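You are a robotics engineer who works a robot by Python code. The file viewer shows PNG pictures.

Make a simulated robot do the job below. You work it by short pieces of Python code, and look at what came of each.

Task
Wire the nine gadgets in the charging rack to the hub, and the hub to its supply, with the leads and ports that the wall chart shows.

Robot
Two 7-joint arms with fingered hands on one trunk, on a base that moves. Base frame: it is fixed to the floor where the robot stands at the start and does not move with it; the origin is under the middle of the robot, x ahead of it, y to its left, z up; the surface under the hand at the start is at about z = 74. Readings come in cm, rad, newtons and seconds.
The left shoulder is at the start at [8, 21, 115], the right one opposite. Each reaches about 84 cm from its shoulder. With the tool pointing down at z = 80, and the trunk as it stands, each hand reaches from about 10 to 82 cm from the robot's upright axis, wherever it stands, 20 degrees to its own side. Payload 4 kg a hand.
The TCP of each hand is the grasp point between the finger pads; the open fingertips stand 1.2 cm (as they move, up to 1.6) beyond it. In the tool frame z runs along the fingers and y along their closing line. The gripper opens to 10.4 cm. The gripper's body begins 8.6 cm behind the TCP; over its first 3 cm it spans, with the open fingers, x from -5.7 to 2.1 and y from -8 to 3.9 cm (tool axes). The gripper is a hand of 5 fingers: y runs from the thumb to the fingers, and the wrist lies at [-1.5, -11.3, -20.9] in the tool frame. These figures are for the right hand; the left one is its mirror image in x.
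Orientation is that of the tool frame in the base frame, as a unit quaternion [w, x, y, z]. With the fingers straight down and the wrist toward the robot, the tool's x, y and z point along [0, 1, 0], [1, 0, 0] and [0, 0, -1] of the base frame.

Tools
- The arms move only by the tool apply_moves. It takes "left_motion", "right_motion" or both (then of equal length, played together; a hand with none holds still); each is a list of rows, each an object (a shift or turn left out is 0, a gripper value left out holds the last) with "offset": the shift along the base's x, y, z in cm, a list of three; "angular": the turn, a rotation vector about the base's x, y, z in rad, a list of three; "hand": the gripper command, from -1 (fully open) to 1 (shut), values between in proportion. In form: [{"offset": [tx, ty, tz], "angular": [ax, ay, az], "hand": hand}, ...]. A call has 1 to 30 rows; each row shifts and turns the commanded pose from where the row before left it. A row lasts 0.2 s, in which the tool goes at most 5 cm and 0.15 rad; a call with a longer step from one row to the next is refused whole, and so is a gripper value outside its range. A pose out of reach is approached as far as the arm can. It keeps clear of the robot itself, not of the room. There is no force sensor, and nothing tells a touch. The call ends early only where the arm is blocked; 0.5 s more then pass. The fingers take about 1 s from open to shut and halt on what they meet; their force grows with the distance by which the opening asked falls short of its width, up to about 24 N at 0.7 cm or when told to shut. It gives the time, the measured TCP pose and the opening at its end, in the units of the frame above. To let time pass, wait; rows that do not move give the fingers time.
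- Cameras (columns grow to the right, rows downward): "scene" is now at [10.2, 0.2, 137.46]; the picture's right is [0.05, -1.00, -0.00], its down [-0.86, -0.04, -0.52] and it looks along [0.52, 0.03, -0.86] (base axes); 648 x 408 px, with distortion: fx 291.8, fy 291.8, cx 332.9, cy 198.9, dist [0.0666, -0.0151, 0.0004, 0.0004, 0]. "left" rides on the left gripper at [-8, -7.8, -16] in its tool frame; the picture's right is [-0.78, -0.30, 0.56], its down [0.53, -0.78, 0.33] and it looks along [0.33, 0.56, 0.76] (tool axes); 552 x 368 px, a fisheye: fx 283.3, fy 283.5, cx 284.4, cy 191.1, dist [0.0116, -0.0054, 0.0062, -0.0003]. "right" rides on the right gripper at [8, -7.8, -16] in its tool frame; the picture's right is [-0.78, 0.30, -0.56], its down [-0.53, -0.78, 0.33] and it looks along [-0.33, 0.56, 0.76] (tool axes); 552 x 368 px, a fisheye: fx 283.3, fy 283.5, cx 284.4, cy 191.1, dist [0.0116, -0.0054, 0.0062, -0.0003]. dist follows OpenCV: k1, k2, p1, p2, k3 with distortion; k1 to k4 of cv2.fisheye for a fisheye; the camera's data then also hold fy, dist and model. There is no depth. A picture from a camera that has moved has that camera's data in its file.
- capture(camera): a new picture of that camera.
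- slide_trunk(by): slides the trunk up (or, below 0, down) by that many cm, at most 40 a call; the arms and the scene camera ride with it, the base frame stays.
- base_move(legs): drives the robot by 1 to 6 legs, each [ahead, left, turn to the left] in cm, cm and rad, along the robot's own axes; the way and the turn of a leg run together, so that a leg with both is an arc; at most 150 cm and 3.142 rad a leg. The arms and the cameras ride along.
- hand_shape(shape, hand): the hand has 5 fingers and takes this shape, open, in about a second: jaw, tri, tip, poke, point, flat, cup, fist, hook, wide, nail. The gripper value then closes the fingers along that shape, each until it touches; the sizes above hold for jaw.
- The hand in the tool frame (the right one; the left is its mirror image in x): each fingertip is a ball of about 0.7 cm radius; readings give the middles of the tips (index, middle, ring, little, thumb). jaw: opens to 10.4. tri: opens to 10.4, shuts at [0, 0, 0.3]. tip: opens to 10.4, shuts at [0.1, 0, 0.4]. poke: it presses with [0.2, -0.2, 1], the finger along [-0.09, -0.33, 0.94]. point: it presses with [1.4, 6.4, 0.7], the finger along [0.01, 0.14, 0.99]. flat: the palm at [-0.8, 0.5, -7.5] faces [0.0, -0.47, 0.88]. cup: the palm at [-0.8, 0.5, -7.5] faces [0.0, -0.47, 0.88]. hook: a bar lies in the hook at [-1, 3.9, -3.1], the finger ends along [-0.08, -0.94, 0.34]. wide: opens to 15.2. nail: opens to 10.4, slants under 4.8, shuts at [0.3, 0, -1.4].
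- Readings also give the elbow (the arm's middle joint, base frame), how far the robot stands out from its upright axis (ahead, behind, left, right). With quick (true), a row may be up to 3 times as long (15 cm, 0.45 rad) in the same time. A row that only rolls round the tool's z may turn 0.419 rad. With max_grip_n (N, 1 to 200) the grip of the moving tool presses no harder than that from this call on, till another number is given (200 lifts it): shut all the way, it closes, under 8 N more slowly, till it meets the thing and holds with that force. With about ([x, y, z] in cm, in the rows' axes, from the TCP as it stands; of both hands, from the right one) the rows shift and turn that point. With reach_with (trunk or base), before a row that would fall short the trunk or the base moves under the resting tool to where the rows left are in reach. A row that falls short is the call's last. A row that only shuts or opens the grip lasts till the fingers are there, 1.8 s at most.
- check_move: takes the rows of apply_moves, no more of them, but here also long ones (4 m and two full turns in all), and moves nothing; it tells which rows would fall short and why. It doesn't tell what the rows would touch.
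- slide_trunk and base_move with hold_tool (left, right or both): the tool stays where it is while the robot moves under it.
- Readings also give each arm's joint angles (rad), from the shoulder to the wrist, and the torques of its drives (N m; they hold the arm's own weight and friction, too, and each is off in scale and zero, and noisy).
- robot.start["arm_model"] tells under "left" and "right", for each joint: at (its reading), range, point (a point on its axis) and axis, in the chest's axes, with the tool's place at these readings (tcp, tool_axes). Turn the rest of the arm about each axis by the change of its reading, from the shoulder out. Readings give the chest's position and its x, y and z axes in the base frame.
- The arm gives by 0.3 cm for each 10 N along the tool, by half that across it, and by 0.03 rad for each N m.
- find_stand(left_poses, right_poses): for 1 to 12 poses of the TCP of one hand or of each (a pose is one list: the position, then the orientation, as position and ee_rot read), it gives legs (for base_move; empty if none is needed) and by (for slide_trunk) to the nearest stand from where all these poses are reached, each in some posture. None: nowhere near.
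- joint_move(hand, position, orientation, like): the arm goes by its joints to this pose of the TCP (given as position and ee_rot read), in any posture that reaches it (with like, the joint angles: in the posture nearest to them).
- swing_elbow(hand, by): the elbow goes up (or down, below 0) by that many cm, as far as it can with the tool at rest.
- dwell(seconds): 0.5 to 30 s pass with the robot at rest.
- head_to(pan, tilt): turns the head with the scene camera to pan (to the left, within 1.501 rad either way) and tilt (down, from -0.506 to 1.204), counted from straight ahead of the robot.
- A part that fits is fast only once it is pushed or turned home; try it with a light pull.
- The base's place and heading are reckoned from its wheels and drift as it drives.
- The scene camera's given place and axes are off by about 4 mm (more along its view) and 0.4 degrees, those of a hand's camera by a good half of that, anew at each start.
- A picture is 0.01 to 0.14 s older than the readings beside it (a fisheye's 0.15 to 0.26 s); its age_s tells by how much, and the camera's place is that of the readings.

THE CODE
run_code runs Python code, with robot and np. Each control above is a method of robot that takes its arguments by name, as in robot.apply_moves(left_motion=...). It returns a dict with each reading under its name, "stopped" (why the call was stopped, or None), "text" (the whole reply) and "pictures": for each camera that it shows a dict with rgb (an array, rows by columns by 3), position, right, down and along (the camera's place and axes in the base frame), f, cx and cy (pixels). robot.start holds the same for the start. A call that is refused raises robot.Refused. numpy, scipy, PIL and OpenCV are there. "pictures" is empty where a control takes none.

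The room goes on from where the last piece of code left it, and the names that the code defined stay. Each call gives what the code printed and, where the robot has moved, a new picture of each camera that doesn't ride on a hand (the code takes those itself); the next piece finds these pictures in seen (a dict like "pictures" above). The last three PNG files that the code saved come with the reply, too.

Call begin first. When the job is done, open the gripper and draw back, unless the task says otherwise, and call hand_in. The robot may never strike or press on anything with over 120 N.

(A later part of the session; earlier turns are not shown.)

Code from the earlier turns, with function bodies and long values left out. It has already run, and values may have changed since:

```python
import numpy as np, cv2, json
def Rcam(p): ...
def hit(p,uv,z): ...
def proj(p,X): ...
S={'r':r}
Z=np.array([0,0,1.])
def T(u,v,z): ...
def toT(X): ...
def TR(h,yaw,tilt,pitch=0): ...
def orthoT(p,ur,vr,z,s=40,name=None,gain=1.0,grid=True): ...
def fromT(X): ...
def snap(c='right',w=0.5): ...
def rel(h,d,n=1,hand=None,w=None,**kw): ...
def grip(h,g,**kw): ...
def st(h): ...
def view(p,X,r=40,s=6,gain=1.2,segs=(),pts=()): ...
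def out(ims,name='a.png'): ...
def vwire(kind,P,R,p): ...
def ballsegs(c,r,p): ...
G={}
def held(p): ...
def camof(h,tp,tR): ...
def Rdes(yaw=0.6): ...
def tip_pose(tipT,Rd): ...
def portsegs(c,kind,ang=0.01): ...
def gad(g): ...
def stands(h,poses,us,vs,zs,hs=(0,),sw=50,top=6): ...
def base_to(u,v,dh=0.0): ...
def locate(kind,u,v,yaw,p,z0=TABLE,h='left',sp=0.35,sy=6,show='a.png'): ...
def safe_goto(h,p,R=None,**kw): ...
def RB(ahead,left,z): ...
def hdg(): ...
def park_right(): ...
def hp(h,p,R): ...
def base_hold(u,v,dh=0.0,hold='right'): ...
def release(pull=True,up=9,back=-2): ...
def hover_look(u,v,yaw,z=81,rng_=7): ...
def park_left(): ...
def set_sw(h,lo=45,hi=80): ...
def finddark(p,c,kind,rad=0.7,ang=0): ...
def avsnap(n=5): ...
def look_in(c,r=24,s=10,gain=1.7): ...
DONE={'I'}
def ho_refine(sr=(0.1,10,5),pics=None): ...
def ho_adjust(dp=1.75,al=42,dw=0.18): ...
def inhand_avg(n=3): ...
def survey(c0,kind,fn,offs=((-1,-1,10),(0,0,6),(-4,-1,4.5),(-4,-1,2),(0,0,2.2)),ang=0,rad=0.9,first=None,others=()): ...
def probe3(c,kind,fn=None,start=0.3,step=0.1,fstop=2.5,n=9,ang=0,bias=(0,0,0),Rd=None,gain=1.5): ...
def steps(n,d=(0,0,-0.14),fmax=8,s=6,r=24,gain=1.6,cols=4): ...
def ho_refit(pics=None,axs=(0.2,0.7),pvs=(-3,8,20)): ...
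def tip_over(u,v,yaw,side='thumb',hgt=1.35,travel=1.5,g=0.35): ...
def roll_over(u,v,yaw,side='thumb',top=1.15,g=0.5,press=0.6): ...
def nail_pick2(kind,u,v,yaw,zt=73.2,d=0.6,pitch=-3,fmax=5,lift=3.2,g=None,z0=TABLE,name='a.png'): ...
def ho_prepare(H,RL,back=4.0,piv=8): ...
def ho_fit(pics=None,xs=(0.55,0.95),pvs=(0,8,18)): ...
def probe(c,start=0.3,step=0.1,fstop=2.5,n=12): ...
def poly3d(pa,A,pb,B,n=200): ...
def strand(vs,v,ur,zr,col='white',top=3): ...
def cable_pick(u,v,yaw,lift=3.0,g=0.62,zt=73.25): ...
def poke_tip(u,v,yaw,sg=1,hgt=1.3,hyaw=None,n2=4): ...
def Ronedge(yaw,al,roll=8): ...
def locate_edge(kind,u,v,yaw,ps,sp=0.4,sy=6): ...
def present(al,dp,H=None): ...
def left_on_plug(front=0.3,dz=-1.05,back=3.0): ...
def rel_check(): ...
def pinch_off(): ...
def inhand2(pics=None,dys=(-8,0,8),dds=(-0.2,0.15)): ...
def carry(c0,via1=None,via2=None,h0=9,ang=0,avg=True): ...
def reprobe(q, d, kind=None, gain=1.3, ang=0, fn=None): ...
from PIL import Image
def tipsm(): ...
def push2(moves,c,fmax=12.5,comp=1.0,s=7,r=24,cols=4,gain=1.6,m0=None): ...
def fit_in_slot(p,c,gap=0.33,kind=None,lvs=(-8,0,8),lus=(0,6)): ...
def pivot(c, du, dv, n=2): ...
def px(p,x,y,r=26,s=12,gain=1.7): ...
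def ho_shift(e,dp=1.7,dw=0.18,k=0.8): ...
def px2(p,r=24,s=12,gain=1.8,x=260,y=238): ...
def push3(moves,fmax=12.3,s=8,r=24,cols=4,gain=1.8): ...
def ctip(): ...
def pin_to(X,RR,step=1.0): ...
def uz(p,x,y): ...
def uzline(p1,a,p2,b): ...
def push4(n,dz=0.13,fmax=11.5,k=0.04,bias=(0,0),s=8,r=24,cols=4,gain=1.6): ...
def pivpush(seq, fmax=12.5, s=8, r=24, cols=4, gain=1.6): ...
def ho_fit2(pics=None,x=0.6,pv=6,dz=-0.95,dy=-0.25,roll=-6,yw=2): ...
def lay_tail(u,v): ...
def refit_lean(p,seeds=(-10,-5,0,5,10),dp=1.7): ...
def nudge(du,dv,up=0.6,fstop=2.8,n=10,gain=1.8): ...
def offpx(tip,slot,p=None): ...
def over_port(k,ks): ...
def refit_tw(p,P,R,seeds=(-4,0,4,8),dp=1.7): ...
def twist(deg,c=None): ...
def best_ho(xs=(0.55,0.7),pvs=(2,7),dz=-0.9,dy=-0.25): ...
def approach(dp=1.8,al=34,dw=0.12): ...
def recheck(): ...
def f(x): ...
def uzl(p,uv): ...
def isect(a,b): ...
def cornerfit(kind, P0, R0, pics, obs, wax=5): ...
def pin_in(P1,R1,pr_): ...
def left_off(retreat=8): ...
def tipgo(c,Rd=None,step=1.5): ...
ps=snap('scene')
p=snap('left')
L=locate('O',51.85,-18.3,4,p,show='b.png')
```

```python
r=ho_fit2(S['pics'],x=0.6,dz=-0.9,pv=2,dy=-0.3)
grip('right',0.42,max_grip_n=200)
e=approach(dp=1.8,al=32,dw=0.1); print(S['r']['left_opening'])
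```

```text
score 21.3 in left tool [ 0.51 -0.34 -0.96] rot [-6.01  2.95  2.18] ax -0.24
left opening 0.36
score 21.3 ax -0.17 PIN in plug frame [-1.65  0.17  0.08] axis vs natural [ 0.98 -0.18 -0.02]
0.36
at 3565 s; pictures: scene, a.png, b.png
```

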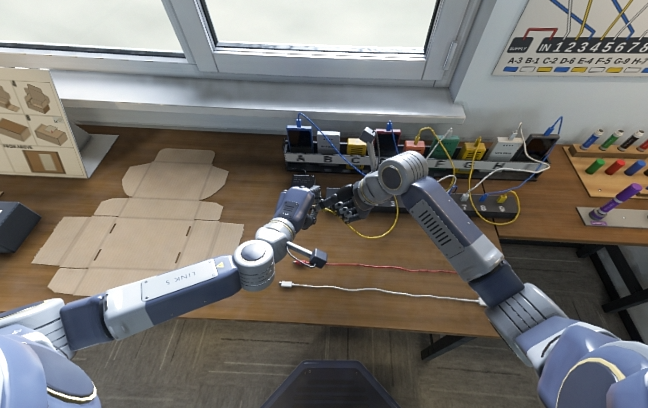

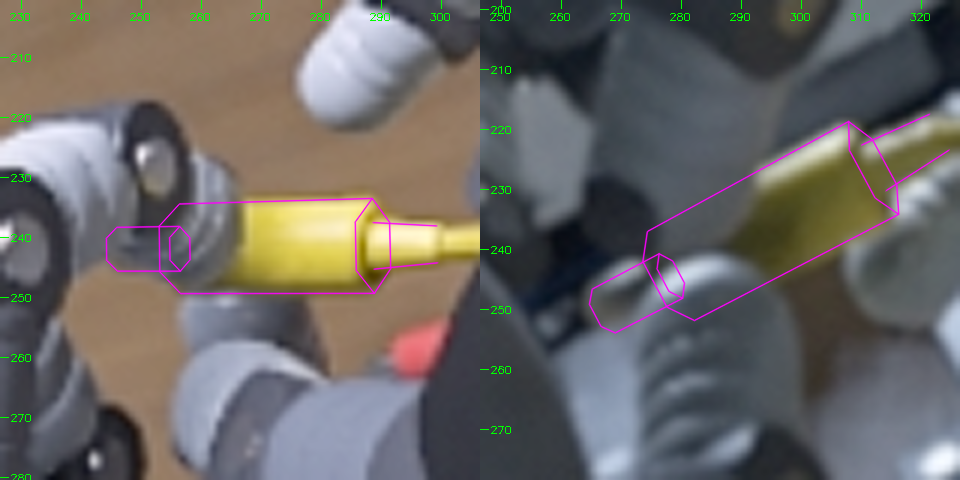

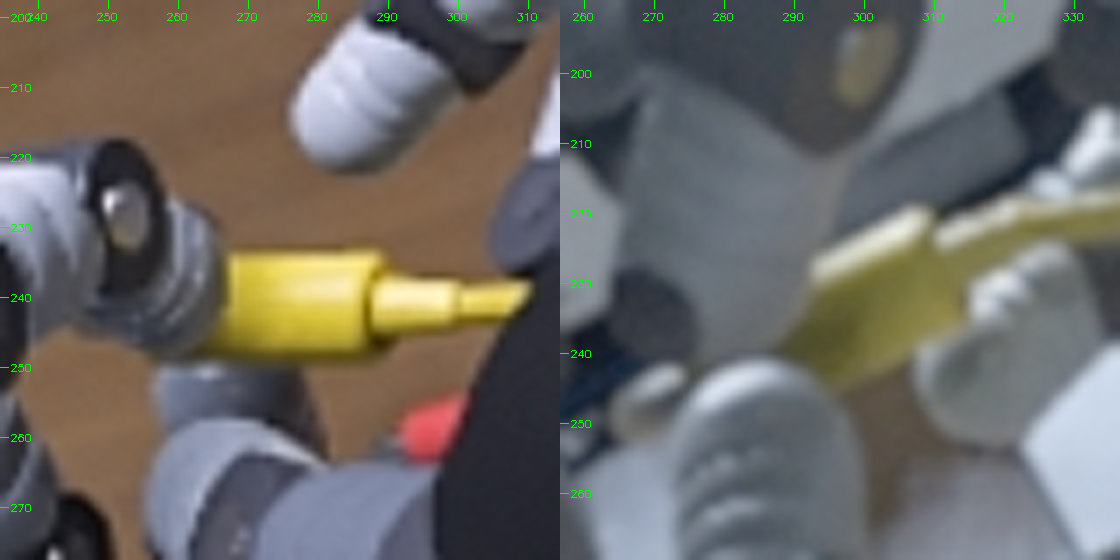

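```python
def tipcheck():
    pr_,pl_=S['pics']; P1,R1=S['ho']; X=P1-1.3*R1[:,0]
    c=camof('right',np.zeros(3),np.eye(3)); tR=Rcam(pr_)@Rcam(c).T; tp=pr_['position']-tR@c['position']
    ft=np.array(S['r']['right_fingertips'])@tR.T+tp; sh=S['ax']*R1[:,0]
    print('thumb in plug frame',(ft[4]-P1)@R1,'index',(ft[0]-P1)@R1)
    segs=[(vwire(G['kind'],P1+sh,R1,pl_),(255,0,255))]+[(ballsegs(ft[k]+sh,0.7,pl_),(0,255,0)) for k in (0,4)]
    out([view(pl_,X,36,8,1.9,segs=segs),view(pl_,X,36,8,1.9)])
tipcheck()
```

```text
thumb in plug frame [-1.53  0.28 -2.23] index [-1.96 -0.28  2.21]
at 3565 s; pictures: a.png
```

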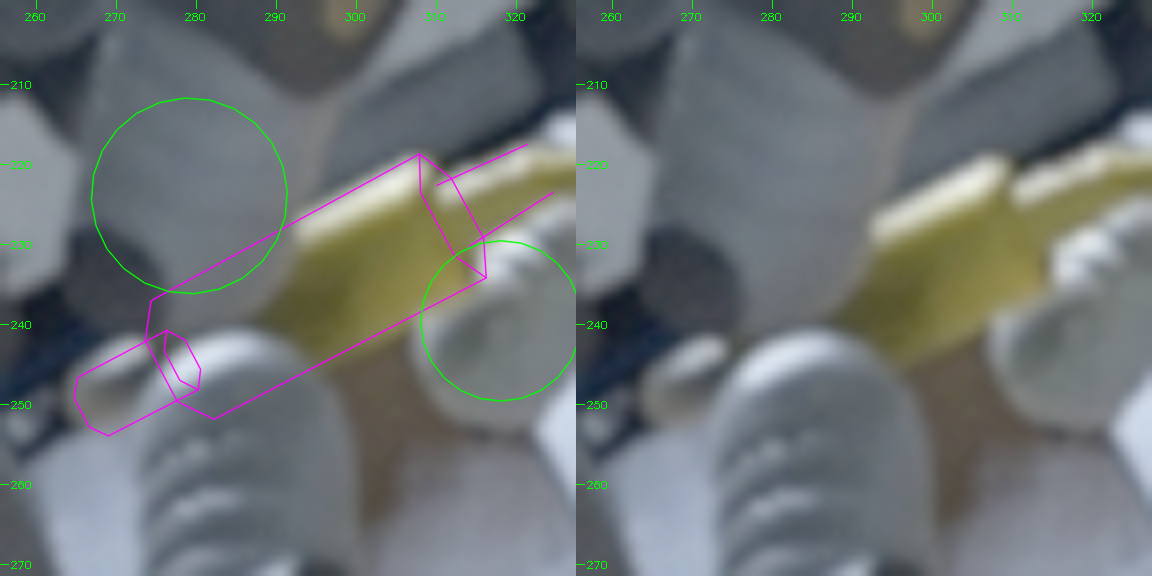

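```python
ho_shift(e,dp=1.72,dw=0.2)
print('right grip',grip('right',1.0,max_grip_n=10),S['r']['right_fingertips'][0],S['r']['right_fingertips'][4],S['r']['left_opening'])
a,b=snap('right'),snap('left',0); out([px(a,275,238,40,7,1.1),px(b,297,230,40,7,1.8)],'b.png')
```

```text
right grip 0.48 [0.31, 0.82, 0.35] [0.0, -1.27, 0.29] 0.36
at 3568 s; pictures: scene, b.png
```

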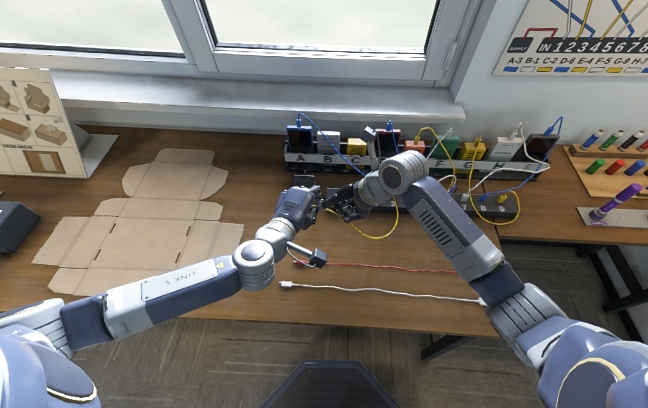

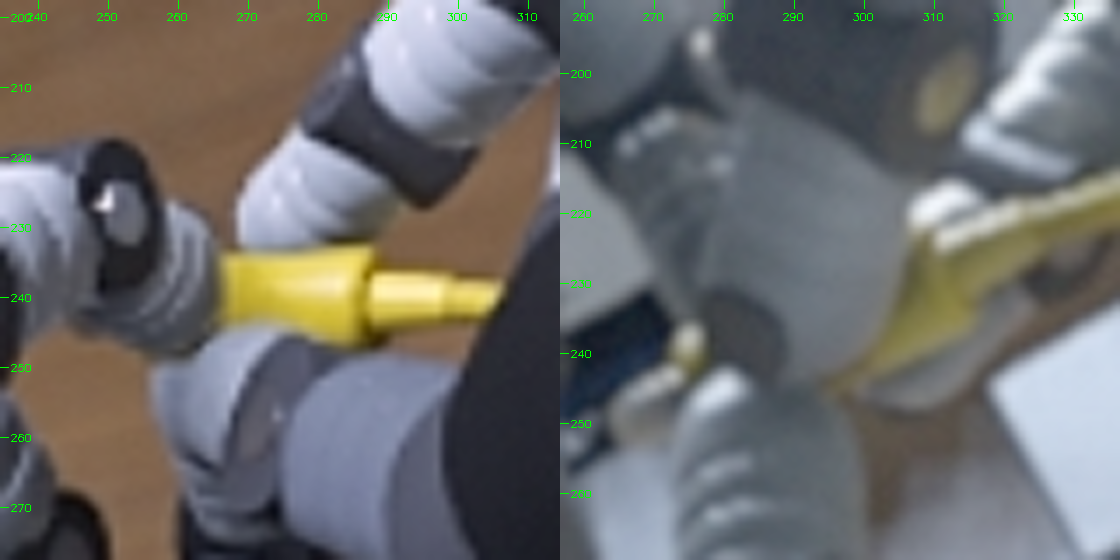

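```python
left_off(); inhand2()
```

```text
0.46 [0.31, 0.82, 0.35] [0.0, -1.27, 0.29]
open 0.46 score 33.9 ax -0.46 pinch [-0.04  0.12  0.64] rot vs natural [-0.    3.42  3.83]
PIN in plug frame [-1.79  0.35 -0.05]
at 3573 s; pictures: scene, a.png
```

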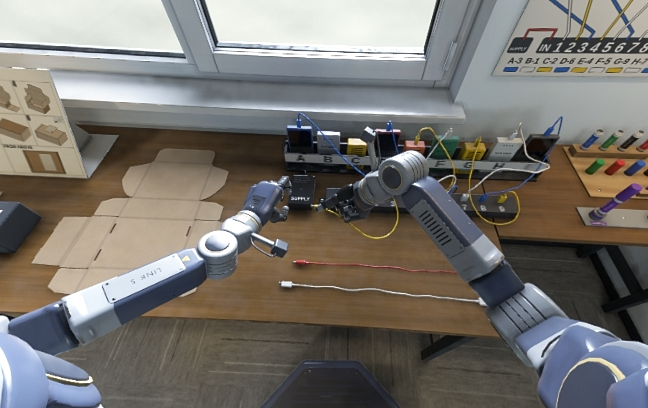

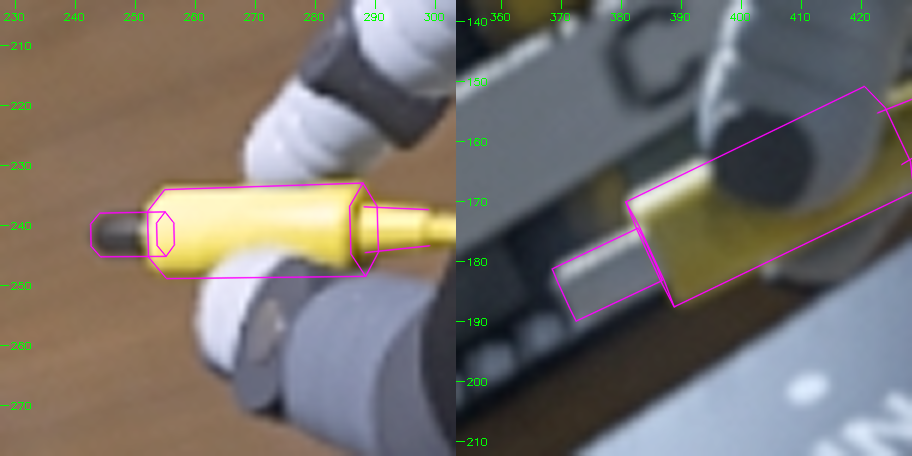

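```python
inhand_avg(); pinch_off(); park_left()
c0=gad('C'); print(c0)
poses=[tip_pose(c0,Rdes(0)),tip_pose(c0+[-4,0,8],Rdes(0)),tip_pose(np.array([62,-30,97.]),Rdes(0))]
stands('right',poses,[4,7,10],[-10,-5,0,5],[120,123],top=8)
for yw in (-20,0,20): hp('right',*tip_pose(c0,Rdes(yw)))
print(S['r']['right_fingertips'][0],S['r']['right_fingertips'][4])
```

```text
depths [21.08 21.08 21.13 21.17]
PIN in plug frame [-1.71  0.14  0.04]
[ 77.96 -31.44  85.62]
(0.47, 4, 5, 123, 0, array([ 0.34,  1.05, -0.99,  0.63, -0.09, -0.92,  0.5 ]), 50)
(0.42, 7, 5, 123, 0, array([ 0.46,  0.97, -1.06,  0.85, -0.1 , -1.01,  0.5 ]), 50)
(0.41, 4, 5, 120, 0, array([ 0.37,  1.08, -1.  ,  0.7 , -0.05, -0.99,  0.45]), 50)
(0.38, 10, 5, 123, 0, array([ 0.57,  0.91, -1.13,  1.03, -0.11, -1.09,  0.5 ]), 50)
(0.37, 4, 0, 123, 0, array([ 0.25,  1.05, -0.99,  0.63, -0.12, -1.  ,  0.57]), 50)
(0.36, 7, 5, 120, 0, array([ 0.48,  1.  , -1.05,  0.91, -0.06, -1.08,  0.45]), 50)
(0.31, 4, 0, 120, 0, array([ 0.28,  1.07, -1.  ,  0.71, -0.08, -1.06,  0.52]), 50)
(0.31, 7, 0, 123, 0, array([ 0.36,  0.97, -1.06,  0.85, -0.13, -1.1 ,  0.57]), 50)
right {'lit': [79, -34, 96], 'litk': [79, -31, 100], 'idxk': [84, -27, 95], 'thb': [77, -24, 93], 'wrist': [70, -16, 105], 'cam': [76, -12, 97]}
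right {'lit': [80, -33, 96], 'litk': [79, -31, 100], 'idxk': [82, -26, 95], 'thb': [75, -25, 93], 'wrist': [65, -19, 105], 'cam': [70, -13, 97]}
right {'lit': [81, -33, 96], 'litk': [79, -31, 100], 'idxk': [80, -25, 95], 'thb': [73, -26, 93], 'wrist': [62, -24, 105], 'cam': [64, -17, 97]}
[0.31, 0.82, 0.35] [0.0, -1.27, 0.29]
at 3581 s; pictures: scene
```

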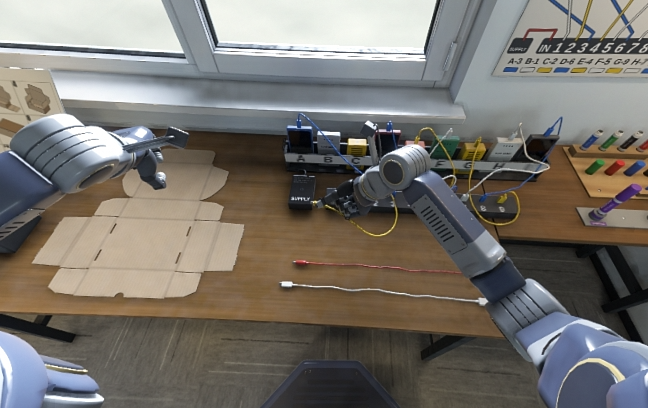

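```python
RdC=Rdes(15)
poses=[tip_pose(c0,RdC),tip_pose(c0+[-4,0,8],RdC),tip_pose(np.array([58,-32,97.]),RdC)]
stands('right',poses,[4,7,10],[-15,-10,-5,0],[123],top=5)
safe_goto('right',T(54,-30,98),step=1.5)
tipgo((57,-33,97),RdC,step=2); set_sw('right',45,75)
base_hold(6,-4); st('right'); print(S['r']['right_fingertips'][0],S['r']['right_fingertips'][4])
tipgo((66,-33,97),RdC); set_sw('right',45,75)
p=snap('right'); Image.fromarray(p['rgb']).resize((1104,736),Image.LANCZOS).save('b.png')
```

```text
(0.58, 4, 0, 123, 0, array([ 0.43,  0.98, -1.05,  0.84,  0.  , -0.83,  0.3 ]), 50)
(0.52, 7, 0, 123, 0, array([ 0.54,  0.91, -1.12,  1.02, -0.02, -0.91,  0.32]), 50)
(0.46, 4, -5, 123, 0, array([ 0.32,  0.98, -1.05,  0.83, -0.05, -0.9 ,  0.39]), 50)
(0.42, 7, -5, 123, 0, array([ 0.43,  0.91, -1.12,  1.02, -0.06, -0.98,  0.41]), 50)
(0.42, 10, 0, 123, 0, array([ 0.64,  0.86, -1.2 ,  1.18, -0.03, -0.97,  0.33]), 50)
right tcp [ 56.65 -32.79 100.14] q [ 0.25  1.15 -1.46  1.71  0.17 -1.86  0.84] elb [ 37.87 -53.85 110.73] sw 68 open 0.46
base (array([ 5.88, -2.68]), np.float64(-0.006862327915529348))
right tcp [ 56.67 -32.06 100.07] q [ 1.07  1.14 -1.61  2.05  0.21 -1.5   0.59] elb [ 25.34 -48.83 110.49] sw 70 open 0.46
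[0.31, 0.82, 0.35] [0.0, -1.27, 0.29]
right tcp [ 65.99 -32.73 100.18] q [ 0.88  1.2  -1.49  1.69  0.29 -1.33  0.52] elb [ 30.42 -46.86 112.06] sw 71 open 0.46
at 3598 s; pictures: scene, b.png
```

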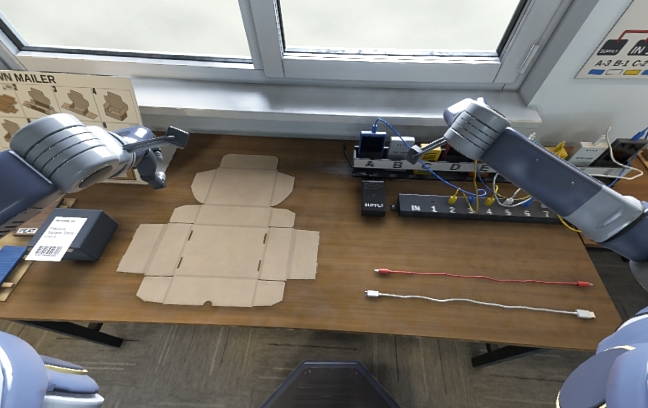

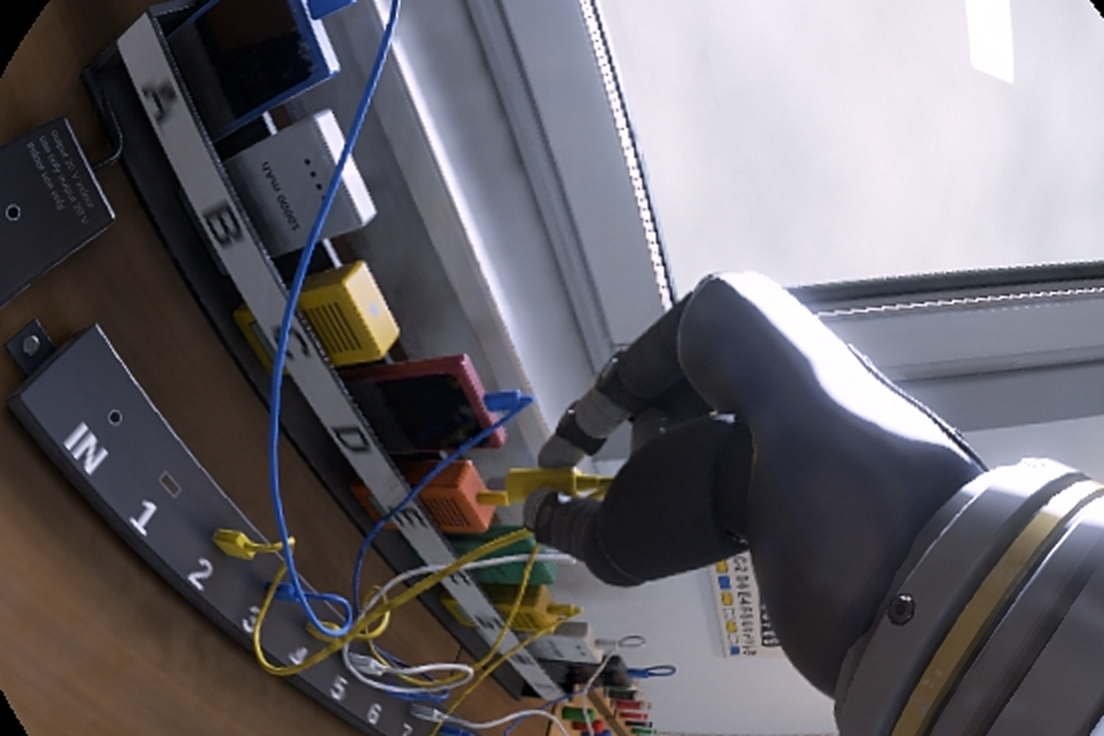

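```python
c1=toT(hit(p,(187.5,154),c0[2])[0]); print(c1,c1-c0)
tipgo(c1+[-4,0,9],RdC); tipgo(c1+[-2,0,6],RdC); set_sw('right',45,75)
p=snap('right'); Image.fromarray(p['rgb']).resize((828,552),Image.LANCZOS).save('b.png')
P,R=held(p)
out([view(p,P+Z,30,10,1.5,segs=[(vwire(G['kind'],P,R,p),(255,0,255))]),view(p,T(*c1),30,10,1.2,segs=[(portsegs(c1,'O',0),(0,255,0))])])
print(S['r']['right_fingertips'][0],S['r']['right_fingertips'][4])
```

```text
[ 78.24 -31.28  85.62] [0.28 0.16 0.  ]
right tcp [ 75.99 -30.92  94.46] q [ 0.58  1.19 -1.47  1.17  0.25 -1.06  0.54] elb [ 36.32 -40.73 111.95] sw 73 open 0.46
[0.31, 0.82, 0.35] [0.0, -1.27, 0.29]
at 3601 s; pictures: scene, b.png, a.png
```

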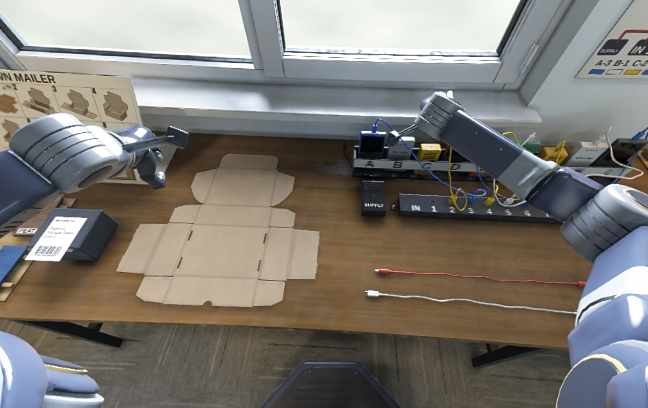

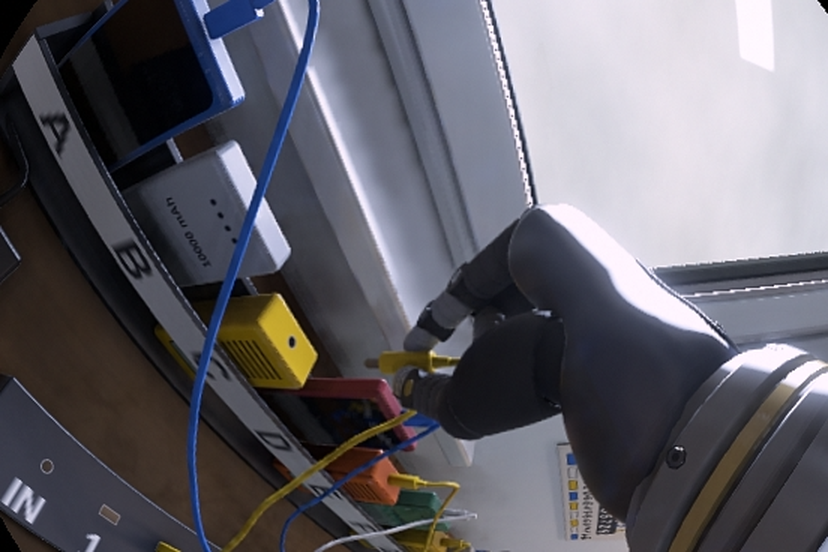

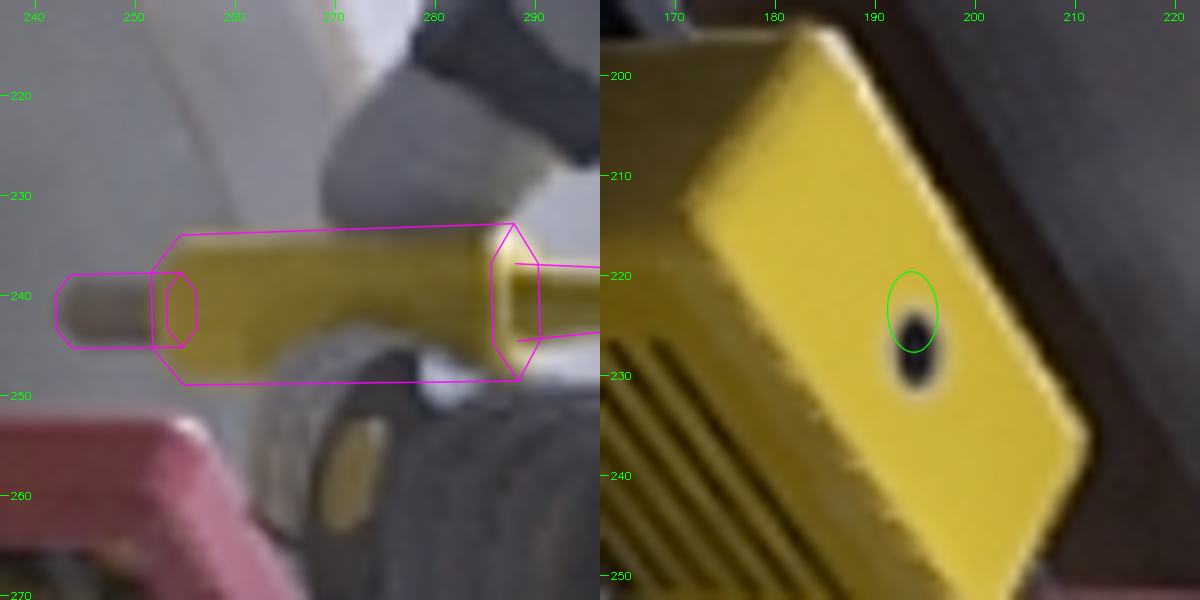

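```python
c1=toT(hit(p,(194,227.5),c0[2])[0]); print(c1)
c=survey(c1,'O',finddark,offs=((0,0,5),(-3.5,0,4),(-3,0,2),(0,1,2.5),(0,0,2.2)),rad=0.5,first=p); print(c)
Image.open('a.png').save('b.png')
q=probe3(c,'O',Rd=RdC); print(q)
```

```text
[ 78.   -31.52  85.62]
tri [ 77.83 -31.26  85.86] d [-0.18  0.26  0.23] res [0.066, 0.051, 0.066, 0.077, 0.04, 0.034] sc [96, 97, 100, 97, 101, 86]
autofit shift [-0.02 -0.   -0.03] rot [ 0.   -0.68 -0.05] ax 0.00 score 12.5
tilt [ 0.02  0.   -1.  ] yaw 15.084904176175712
[ 77.83 -31.26  85.86]
pic-CMD sd [0.03 0.07 0.02] local [0.1  0.09 0.  ] 89 tilt [ 0.  0. -1.]
[[ 0.2   0.1   0.   -0.1  -0.2  -0.3  -0.4  -0.5 ]
 [ 0.44  0.08  0.28  0.46  0.19  0.8   2.36  4.02]]
[ 77.84 -31.25  85.76]
at 3627 s; pictures: scene, b.png, a.png
```

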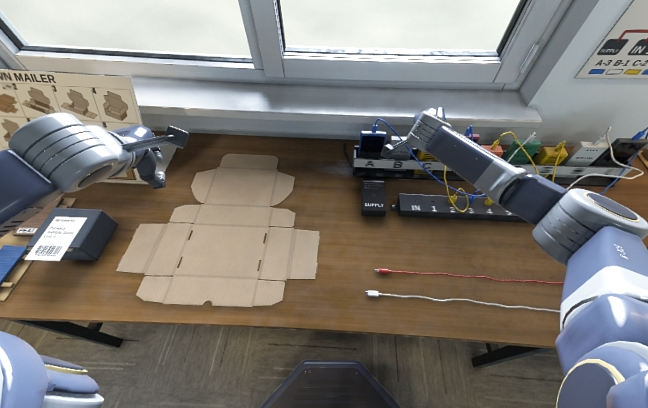

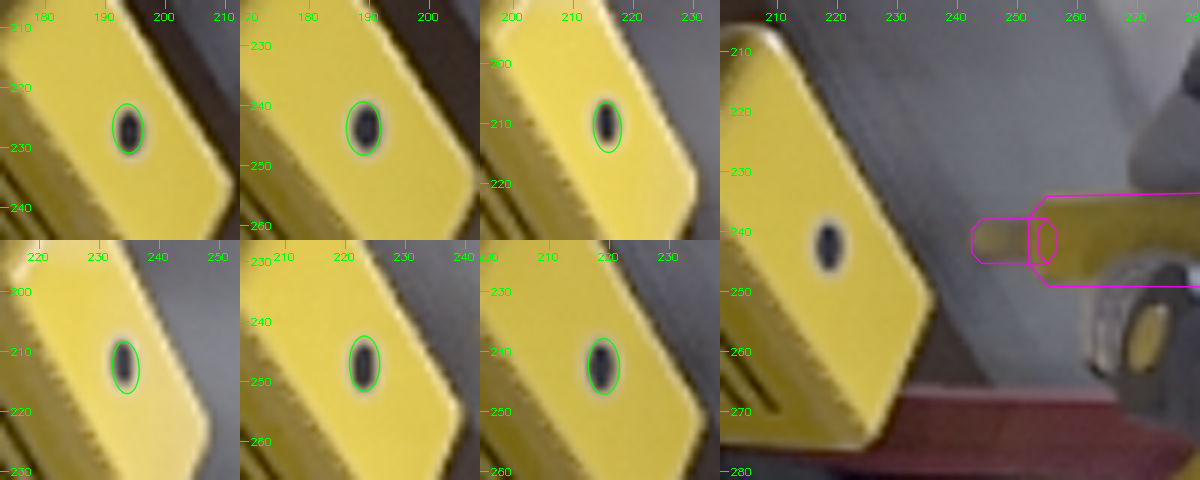

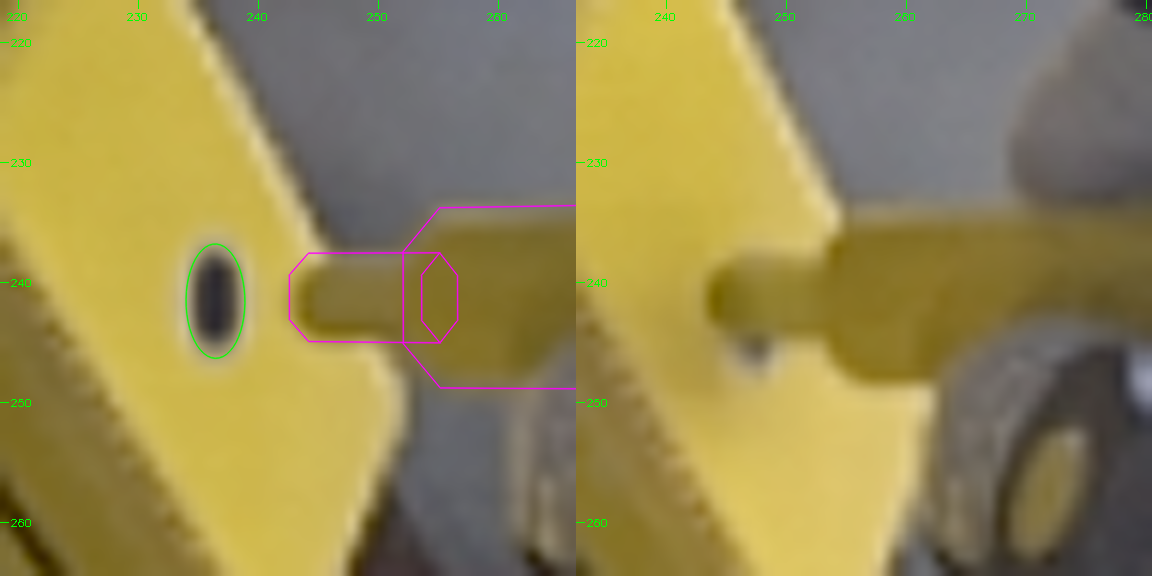

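```python
d=offpx((245.2,241.2),(247.6,243.0))
nudge(d[0],d[1],up=0.7,gain=1.3)
```

```text
slot-tip [ 0.13 -0.38  0.  ]
[[ 0.45  0.35  0.25  0.15  0.05 -0.05]
 [ 0.02 -0.52 -0.55  0.23  2.05  2.96]] [0.74 0.47 2.96]
at 3636 s; pictures: scene, a.png
```

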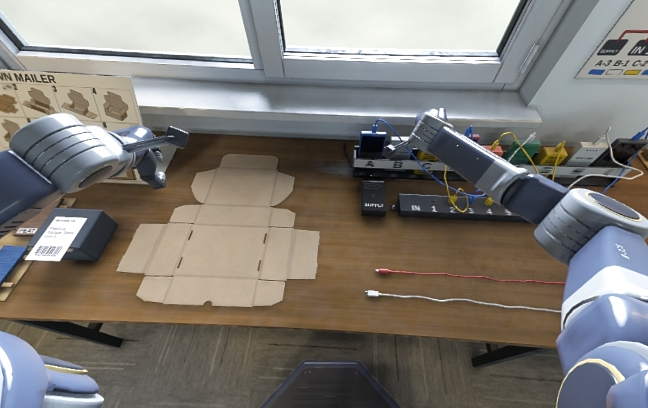

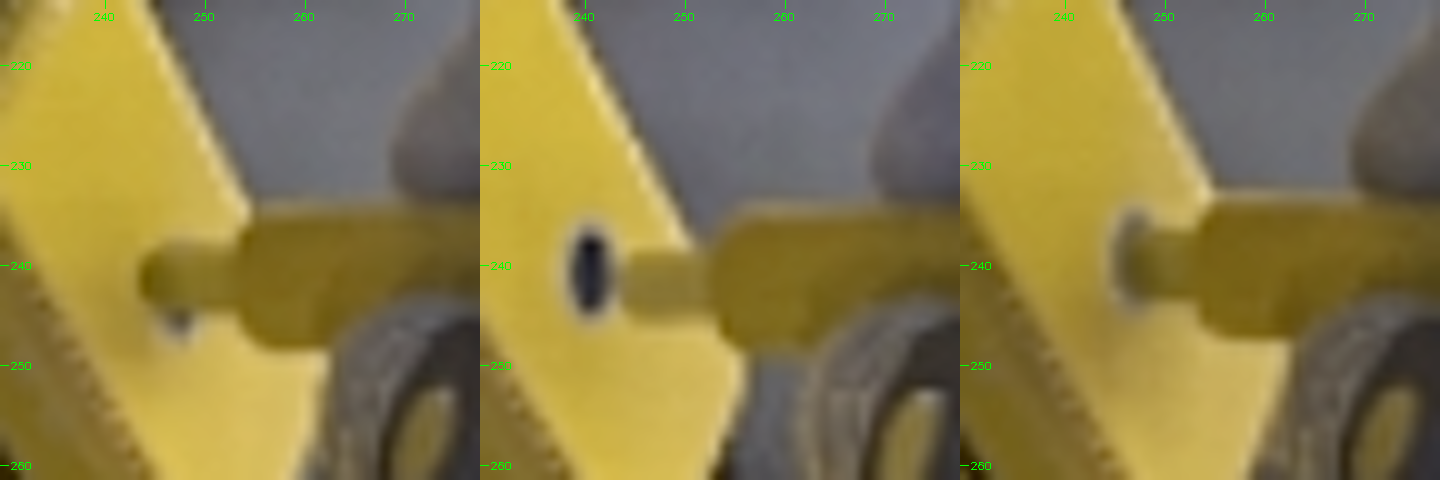

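```python
rel('right',(0.05,0.03,0))
pivpush([(0,0,0.12),(-0.3,0.3,0.12),(-0.3,0.3,0.12),(-0.3,0.3,0.12)],fmax=10,gain=1.3)
```

```text
[[ 0.2  0.1 -0.4 -0.1]
 [ 0.3  0.2  0.7  0.5]
 [ 3.   4.5  5.8  6.6]] thumb [0.04, -1.23, 0.31] idx [0.31, 0.82, 0.35]
at 3641 s; pictures: scene, a.png
```

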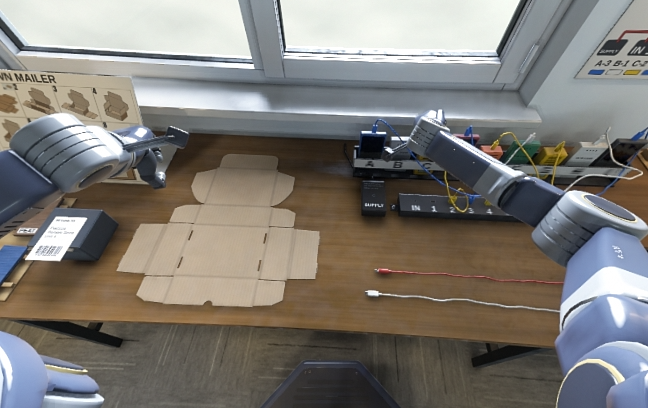

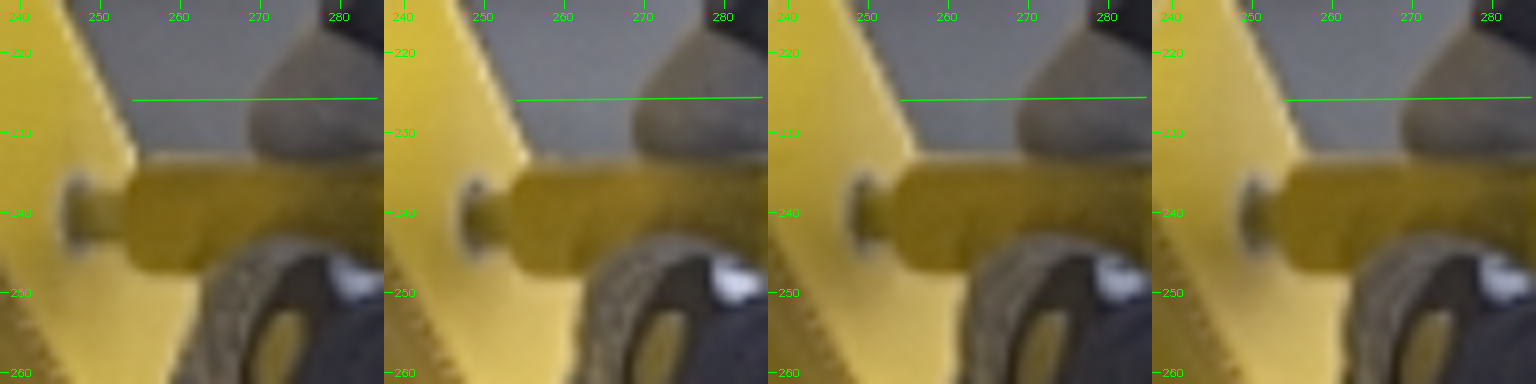

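```python
pivpush([(-0.2,0.2,0.12)]*6,fmax=12.0,gain=1.3)
```

```text
[[-0.5 -0.1  0.  -0.8 -1.7  0.9]
 [ 0.6  0.6  0.9  1.1  1.   0.4]
 [ 7.   7.5  7.8 10.3  9.2  8. ]] thumb [-0.1, -1.21, 0.28] idx [0.13, 0.77, 0.36]
at 3647 s; pictures: scene, a.png
```

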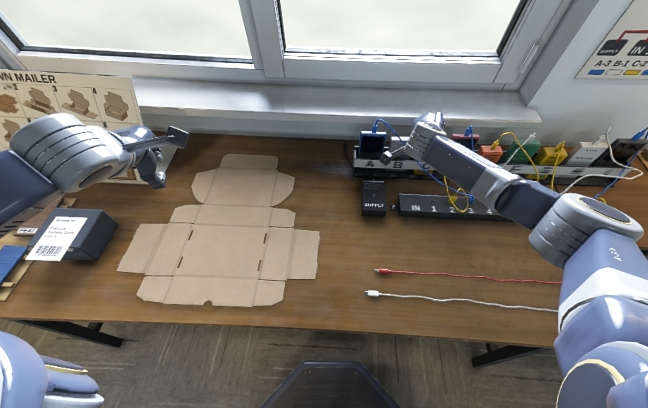

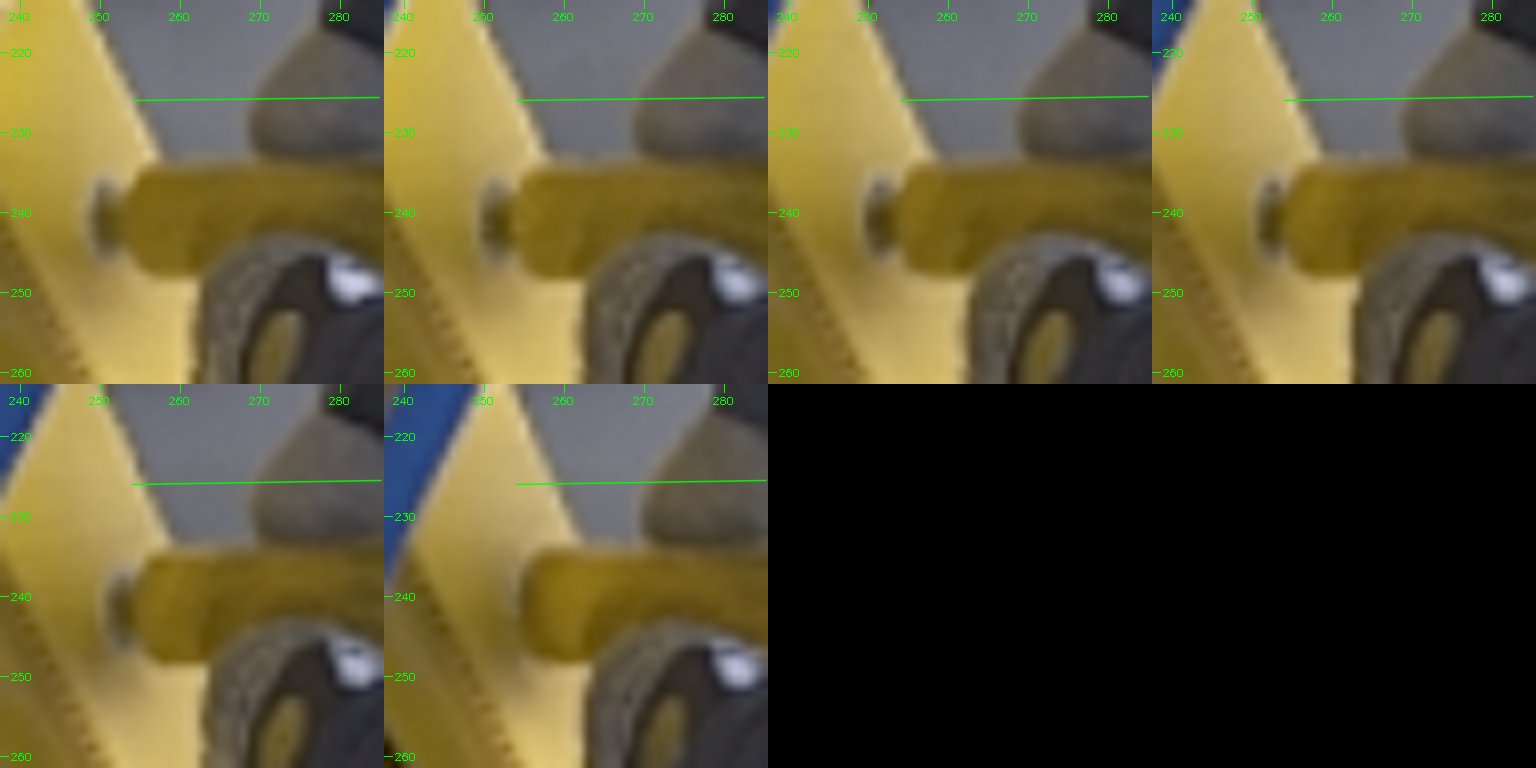

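```python
pivpush([(0,0,0.1)]*4,fmax=11.5,gain=1.3,s=10,r=18)
```

```text
[[ 0.9  1.7  1.5  2.7]
 [ 0.7  0.6  0.5  0.3]
 [ 8.8  9.3  9.6 10.6]] thumb [-0.1, -1.21, 0.28] idx [0.13, 0.77, 0.36]
at 3651 s; pictures: scene, a.png
```

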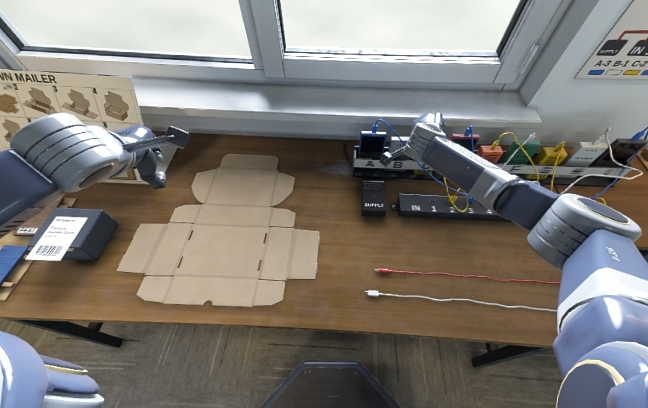

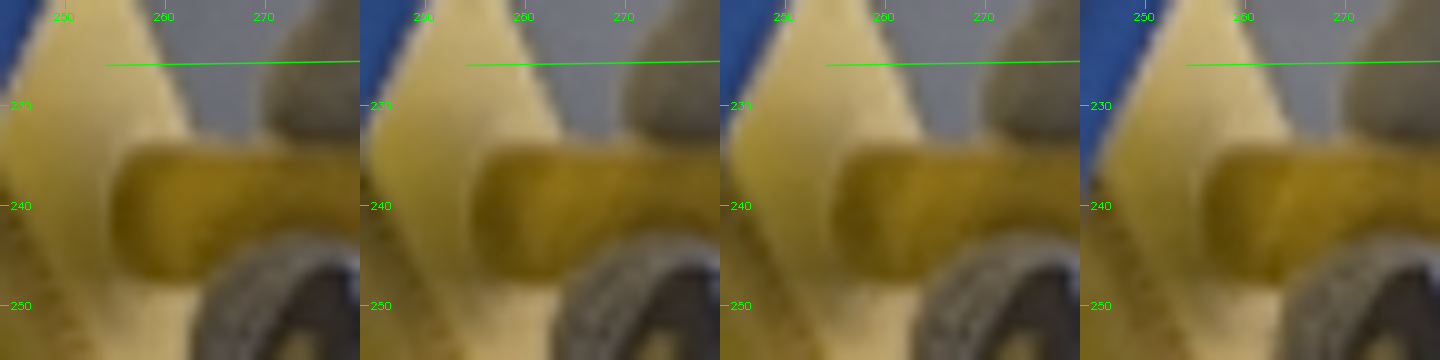

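```python
p=release(pull=True,up=8,back=-1); DONE.add('C')
Image.fromarray(p['rgb']).resize((828,552),Image.LANCZOS).save('b.png')
```

```text
pull [7.2, 5.3, 3.9, -0.0, -2.9]
at 3662 s; pictures: scene, a.png, b.png
```

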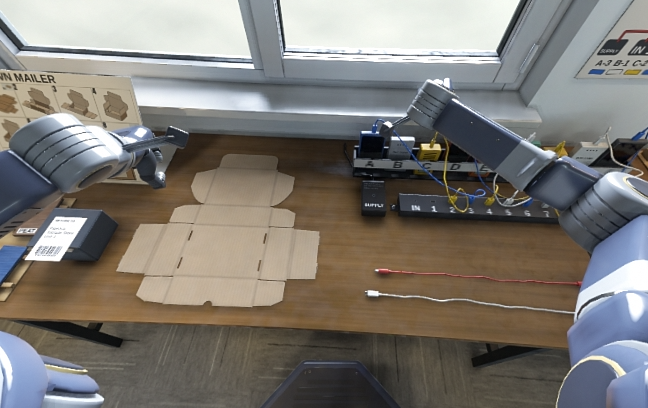

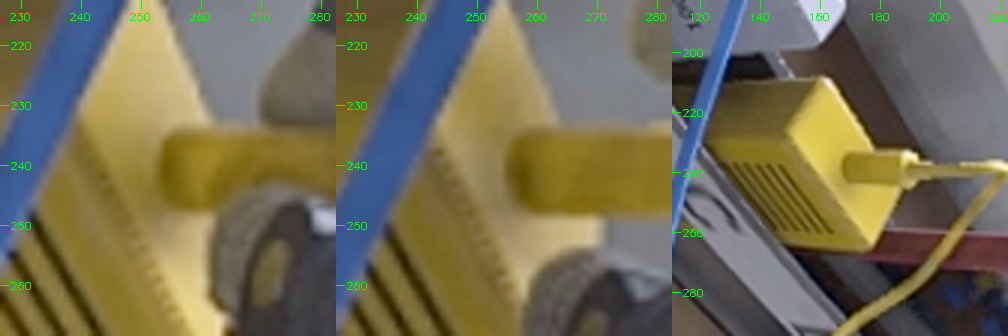

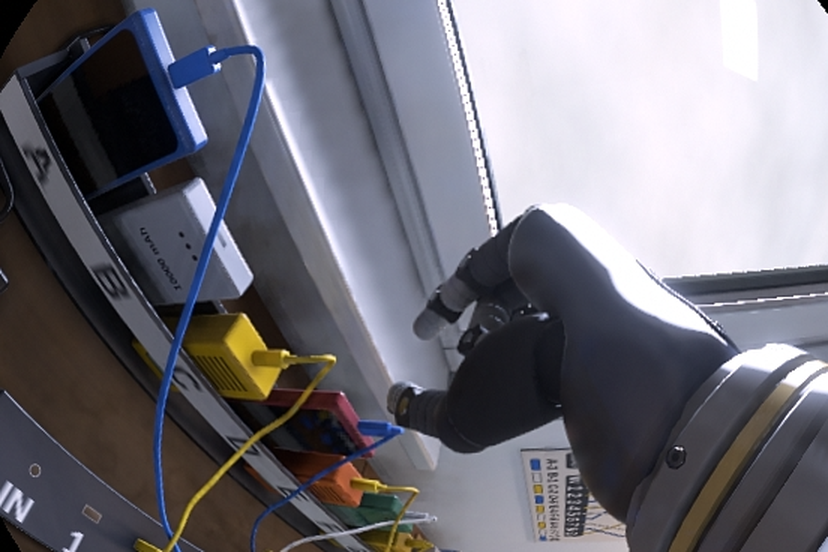

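```python
vs=[p]
for d in [(-6,6,3),(-6,8,0),(8,4,4)]:
    rel('right',d,4); vs.append(snap('right'))
out([[np.array(Image.fromarray(q['rgb']).resize((690,460),Image.LANCZOS)) for q in vs[i:i+2]] for i in (0,2)],'b.png')
def bmap(p):
    a=p['rgb'].astype(np.float32); m=(a[...,2]-a[...,0])/(a[...,2]+a[...,0]+20); return cv2.GaussianBlur(m,(0,0),0.7)
def strand2(vs,v,ur,zr,mp=bmap,top=2):
    us=np.arange(*ur,0.1); zs=np.arange(*zr,0.1); Q=np.stack(np.meshgrid(us,[v],zs,indexing='ij'),-1).reshape(-1,1,3); o=[]
    for p in vs:
        uv=proj(p,fromT(Q).reshape(-1,3)).astype(np.float32).reshape(len(us),len(zs),2)
        o.append(cv2.remap(mp(p),uv[...,0],uv[...,1],cv2.INTER_LINEAR,borderValue=float('nan')))
    o=np.array(o); n=(~np.isnan(o)).sum(0); s=np.where(n>=3,np.nanmin(np.where(np.isnan(o),9,o),0),-9); res=[]
    for k in range(top):
        i,j=np.unravel_index(s.argmax(),s.shape); res.append((round(us[i],1),round(zs[j],1),round(float(s[i,j]),2))); s[max(0,i-12):i+12,max(0,j-12):j+12]=-99
    print('v',v,[tuple(map(float,r)) for r in res]); return res
for v in (-15,-16,-17,-18,-20,-22,-24,-27,-30,-34,-38): strand2(vs,v,(60,84),(80,100))
```

```text
v -15 [(80.5, 90.0, 0.54), (80.1, 91.2, 0.5)]
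v -16 [(79.3, 89.1, 0.4), (77.2, 90.5, 0.38)]
v -17 [(78.1, 94.3, 0.41), (78.8, 89.4, 0.38)]
v -18 [(76.9, 93.8, 0.38), (79.9, 88.5, 0.38)]
v -20 [(76.3, 92.3, 0.37), (75.0, 92.5, 0.27)]
v -22 [(74.8, 90.7, 0.3), (73.5, 90.7, 0.19)]
v -24 [(72.4, 88.8, 0.3), (73.6, 88.8, 0.19)]
v -27 [(70.1, 86.4, 0.35), (71.4, 86.2, 0.31)]
v -30 [(68.5, 84.5, 0.34), (67.2, 85.1, 0.1)]
v -34 [(66.2, 82.7, 0.31), (82.0, 93.6, 0.08)]
v -38 [(76.5, 85.6, 0.14), (70.9, 92.7, 0.1)]
at 3667 s; pictures: scene, b.png
```

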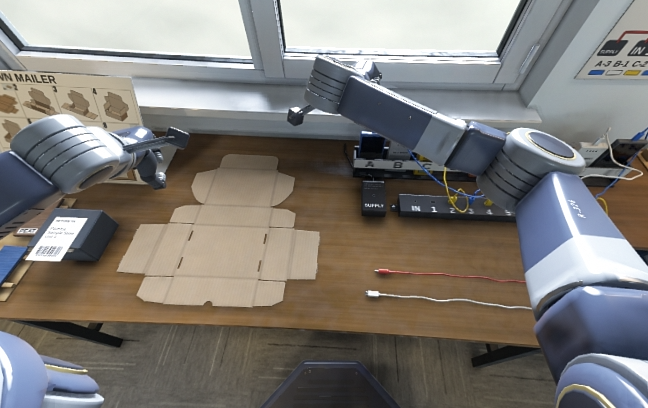

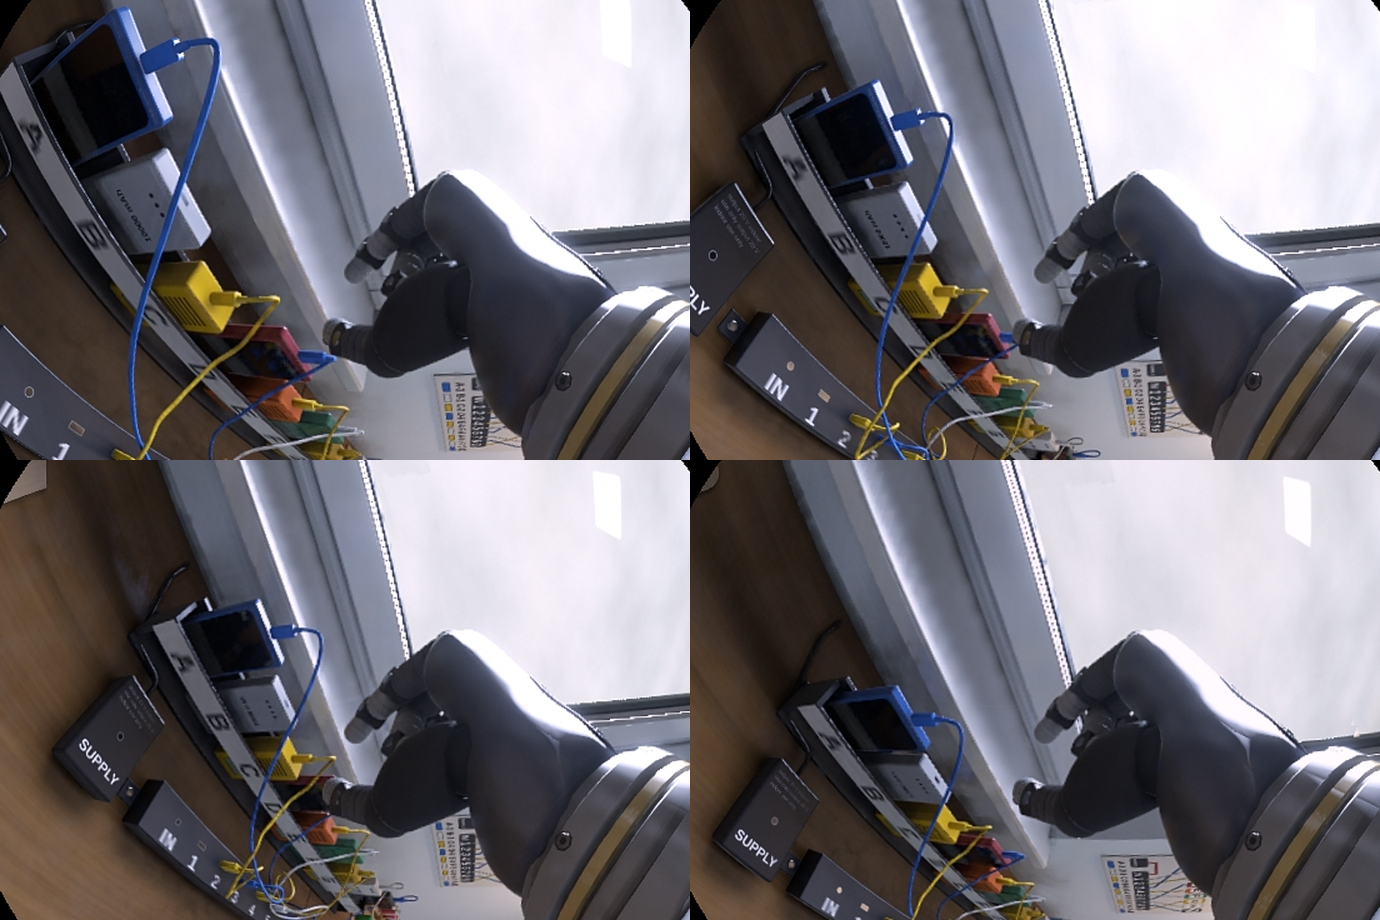

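```python
rel('right',(-14,-10,2),6); park_right()
base_to(-6,-24)
safe_goto('right',RB(30,-44,106),TR('right',hdg()-10,-10,-25))
ps=snap('scene'); orthoT(ps,(30,58),(-70,-2),74.5,16,'a.png',gain=1.1)
p=hover_look(38.5,-14,0)
```

```text
base (array([ -5.73, -24.65]), np.float64(0.01113767208447064))
goto err right [-0.2   0.39  0.22]
left tcp [ 39.6  -11.24  80.99] q [ 0.92  0.96 -2.06  1.82  0.14 -1.11  1.39] elb [ 16.05  17.68 106.94] sw 74 open 2.69
at 3679 s; pictures: scene, a.png, b.png
```

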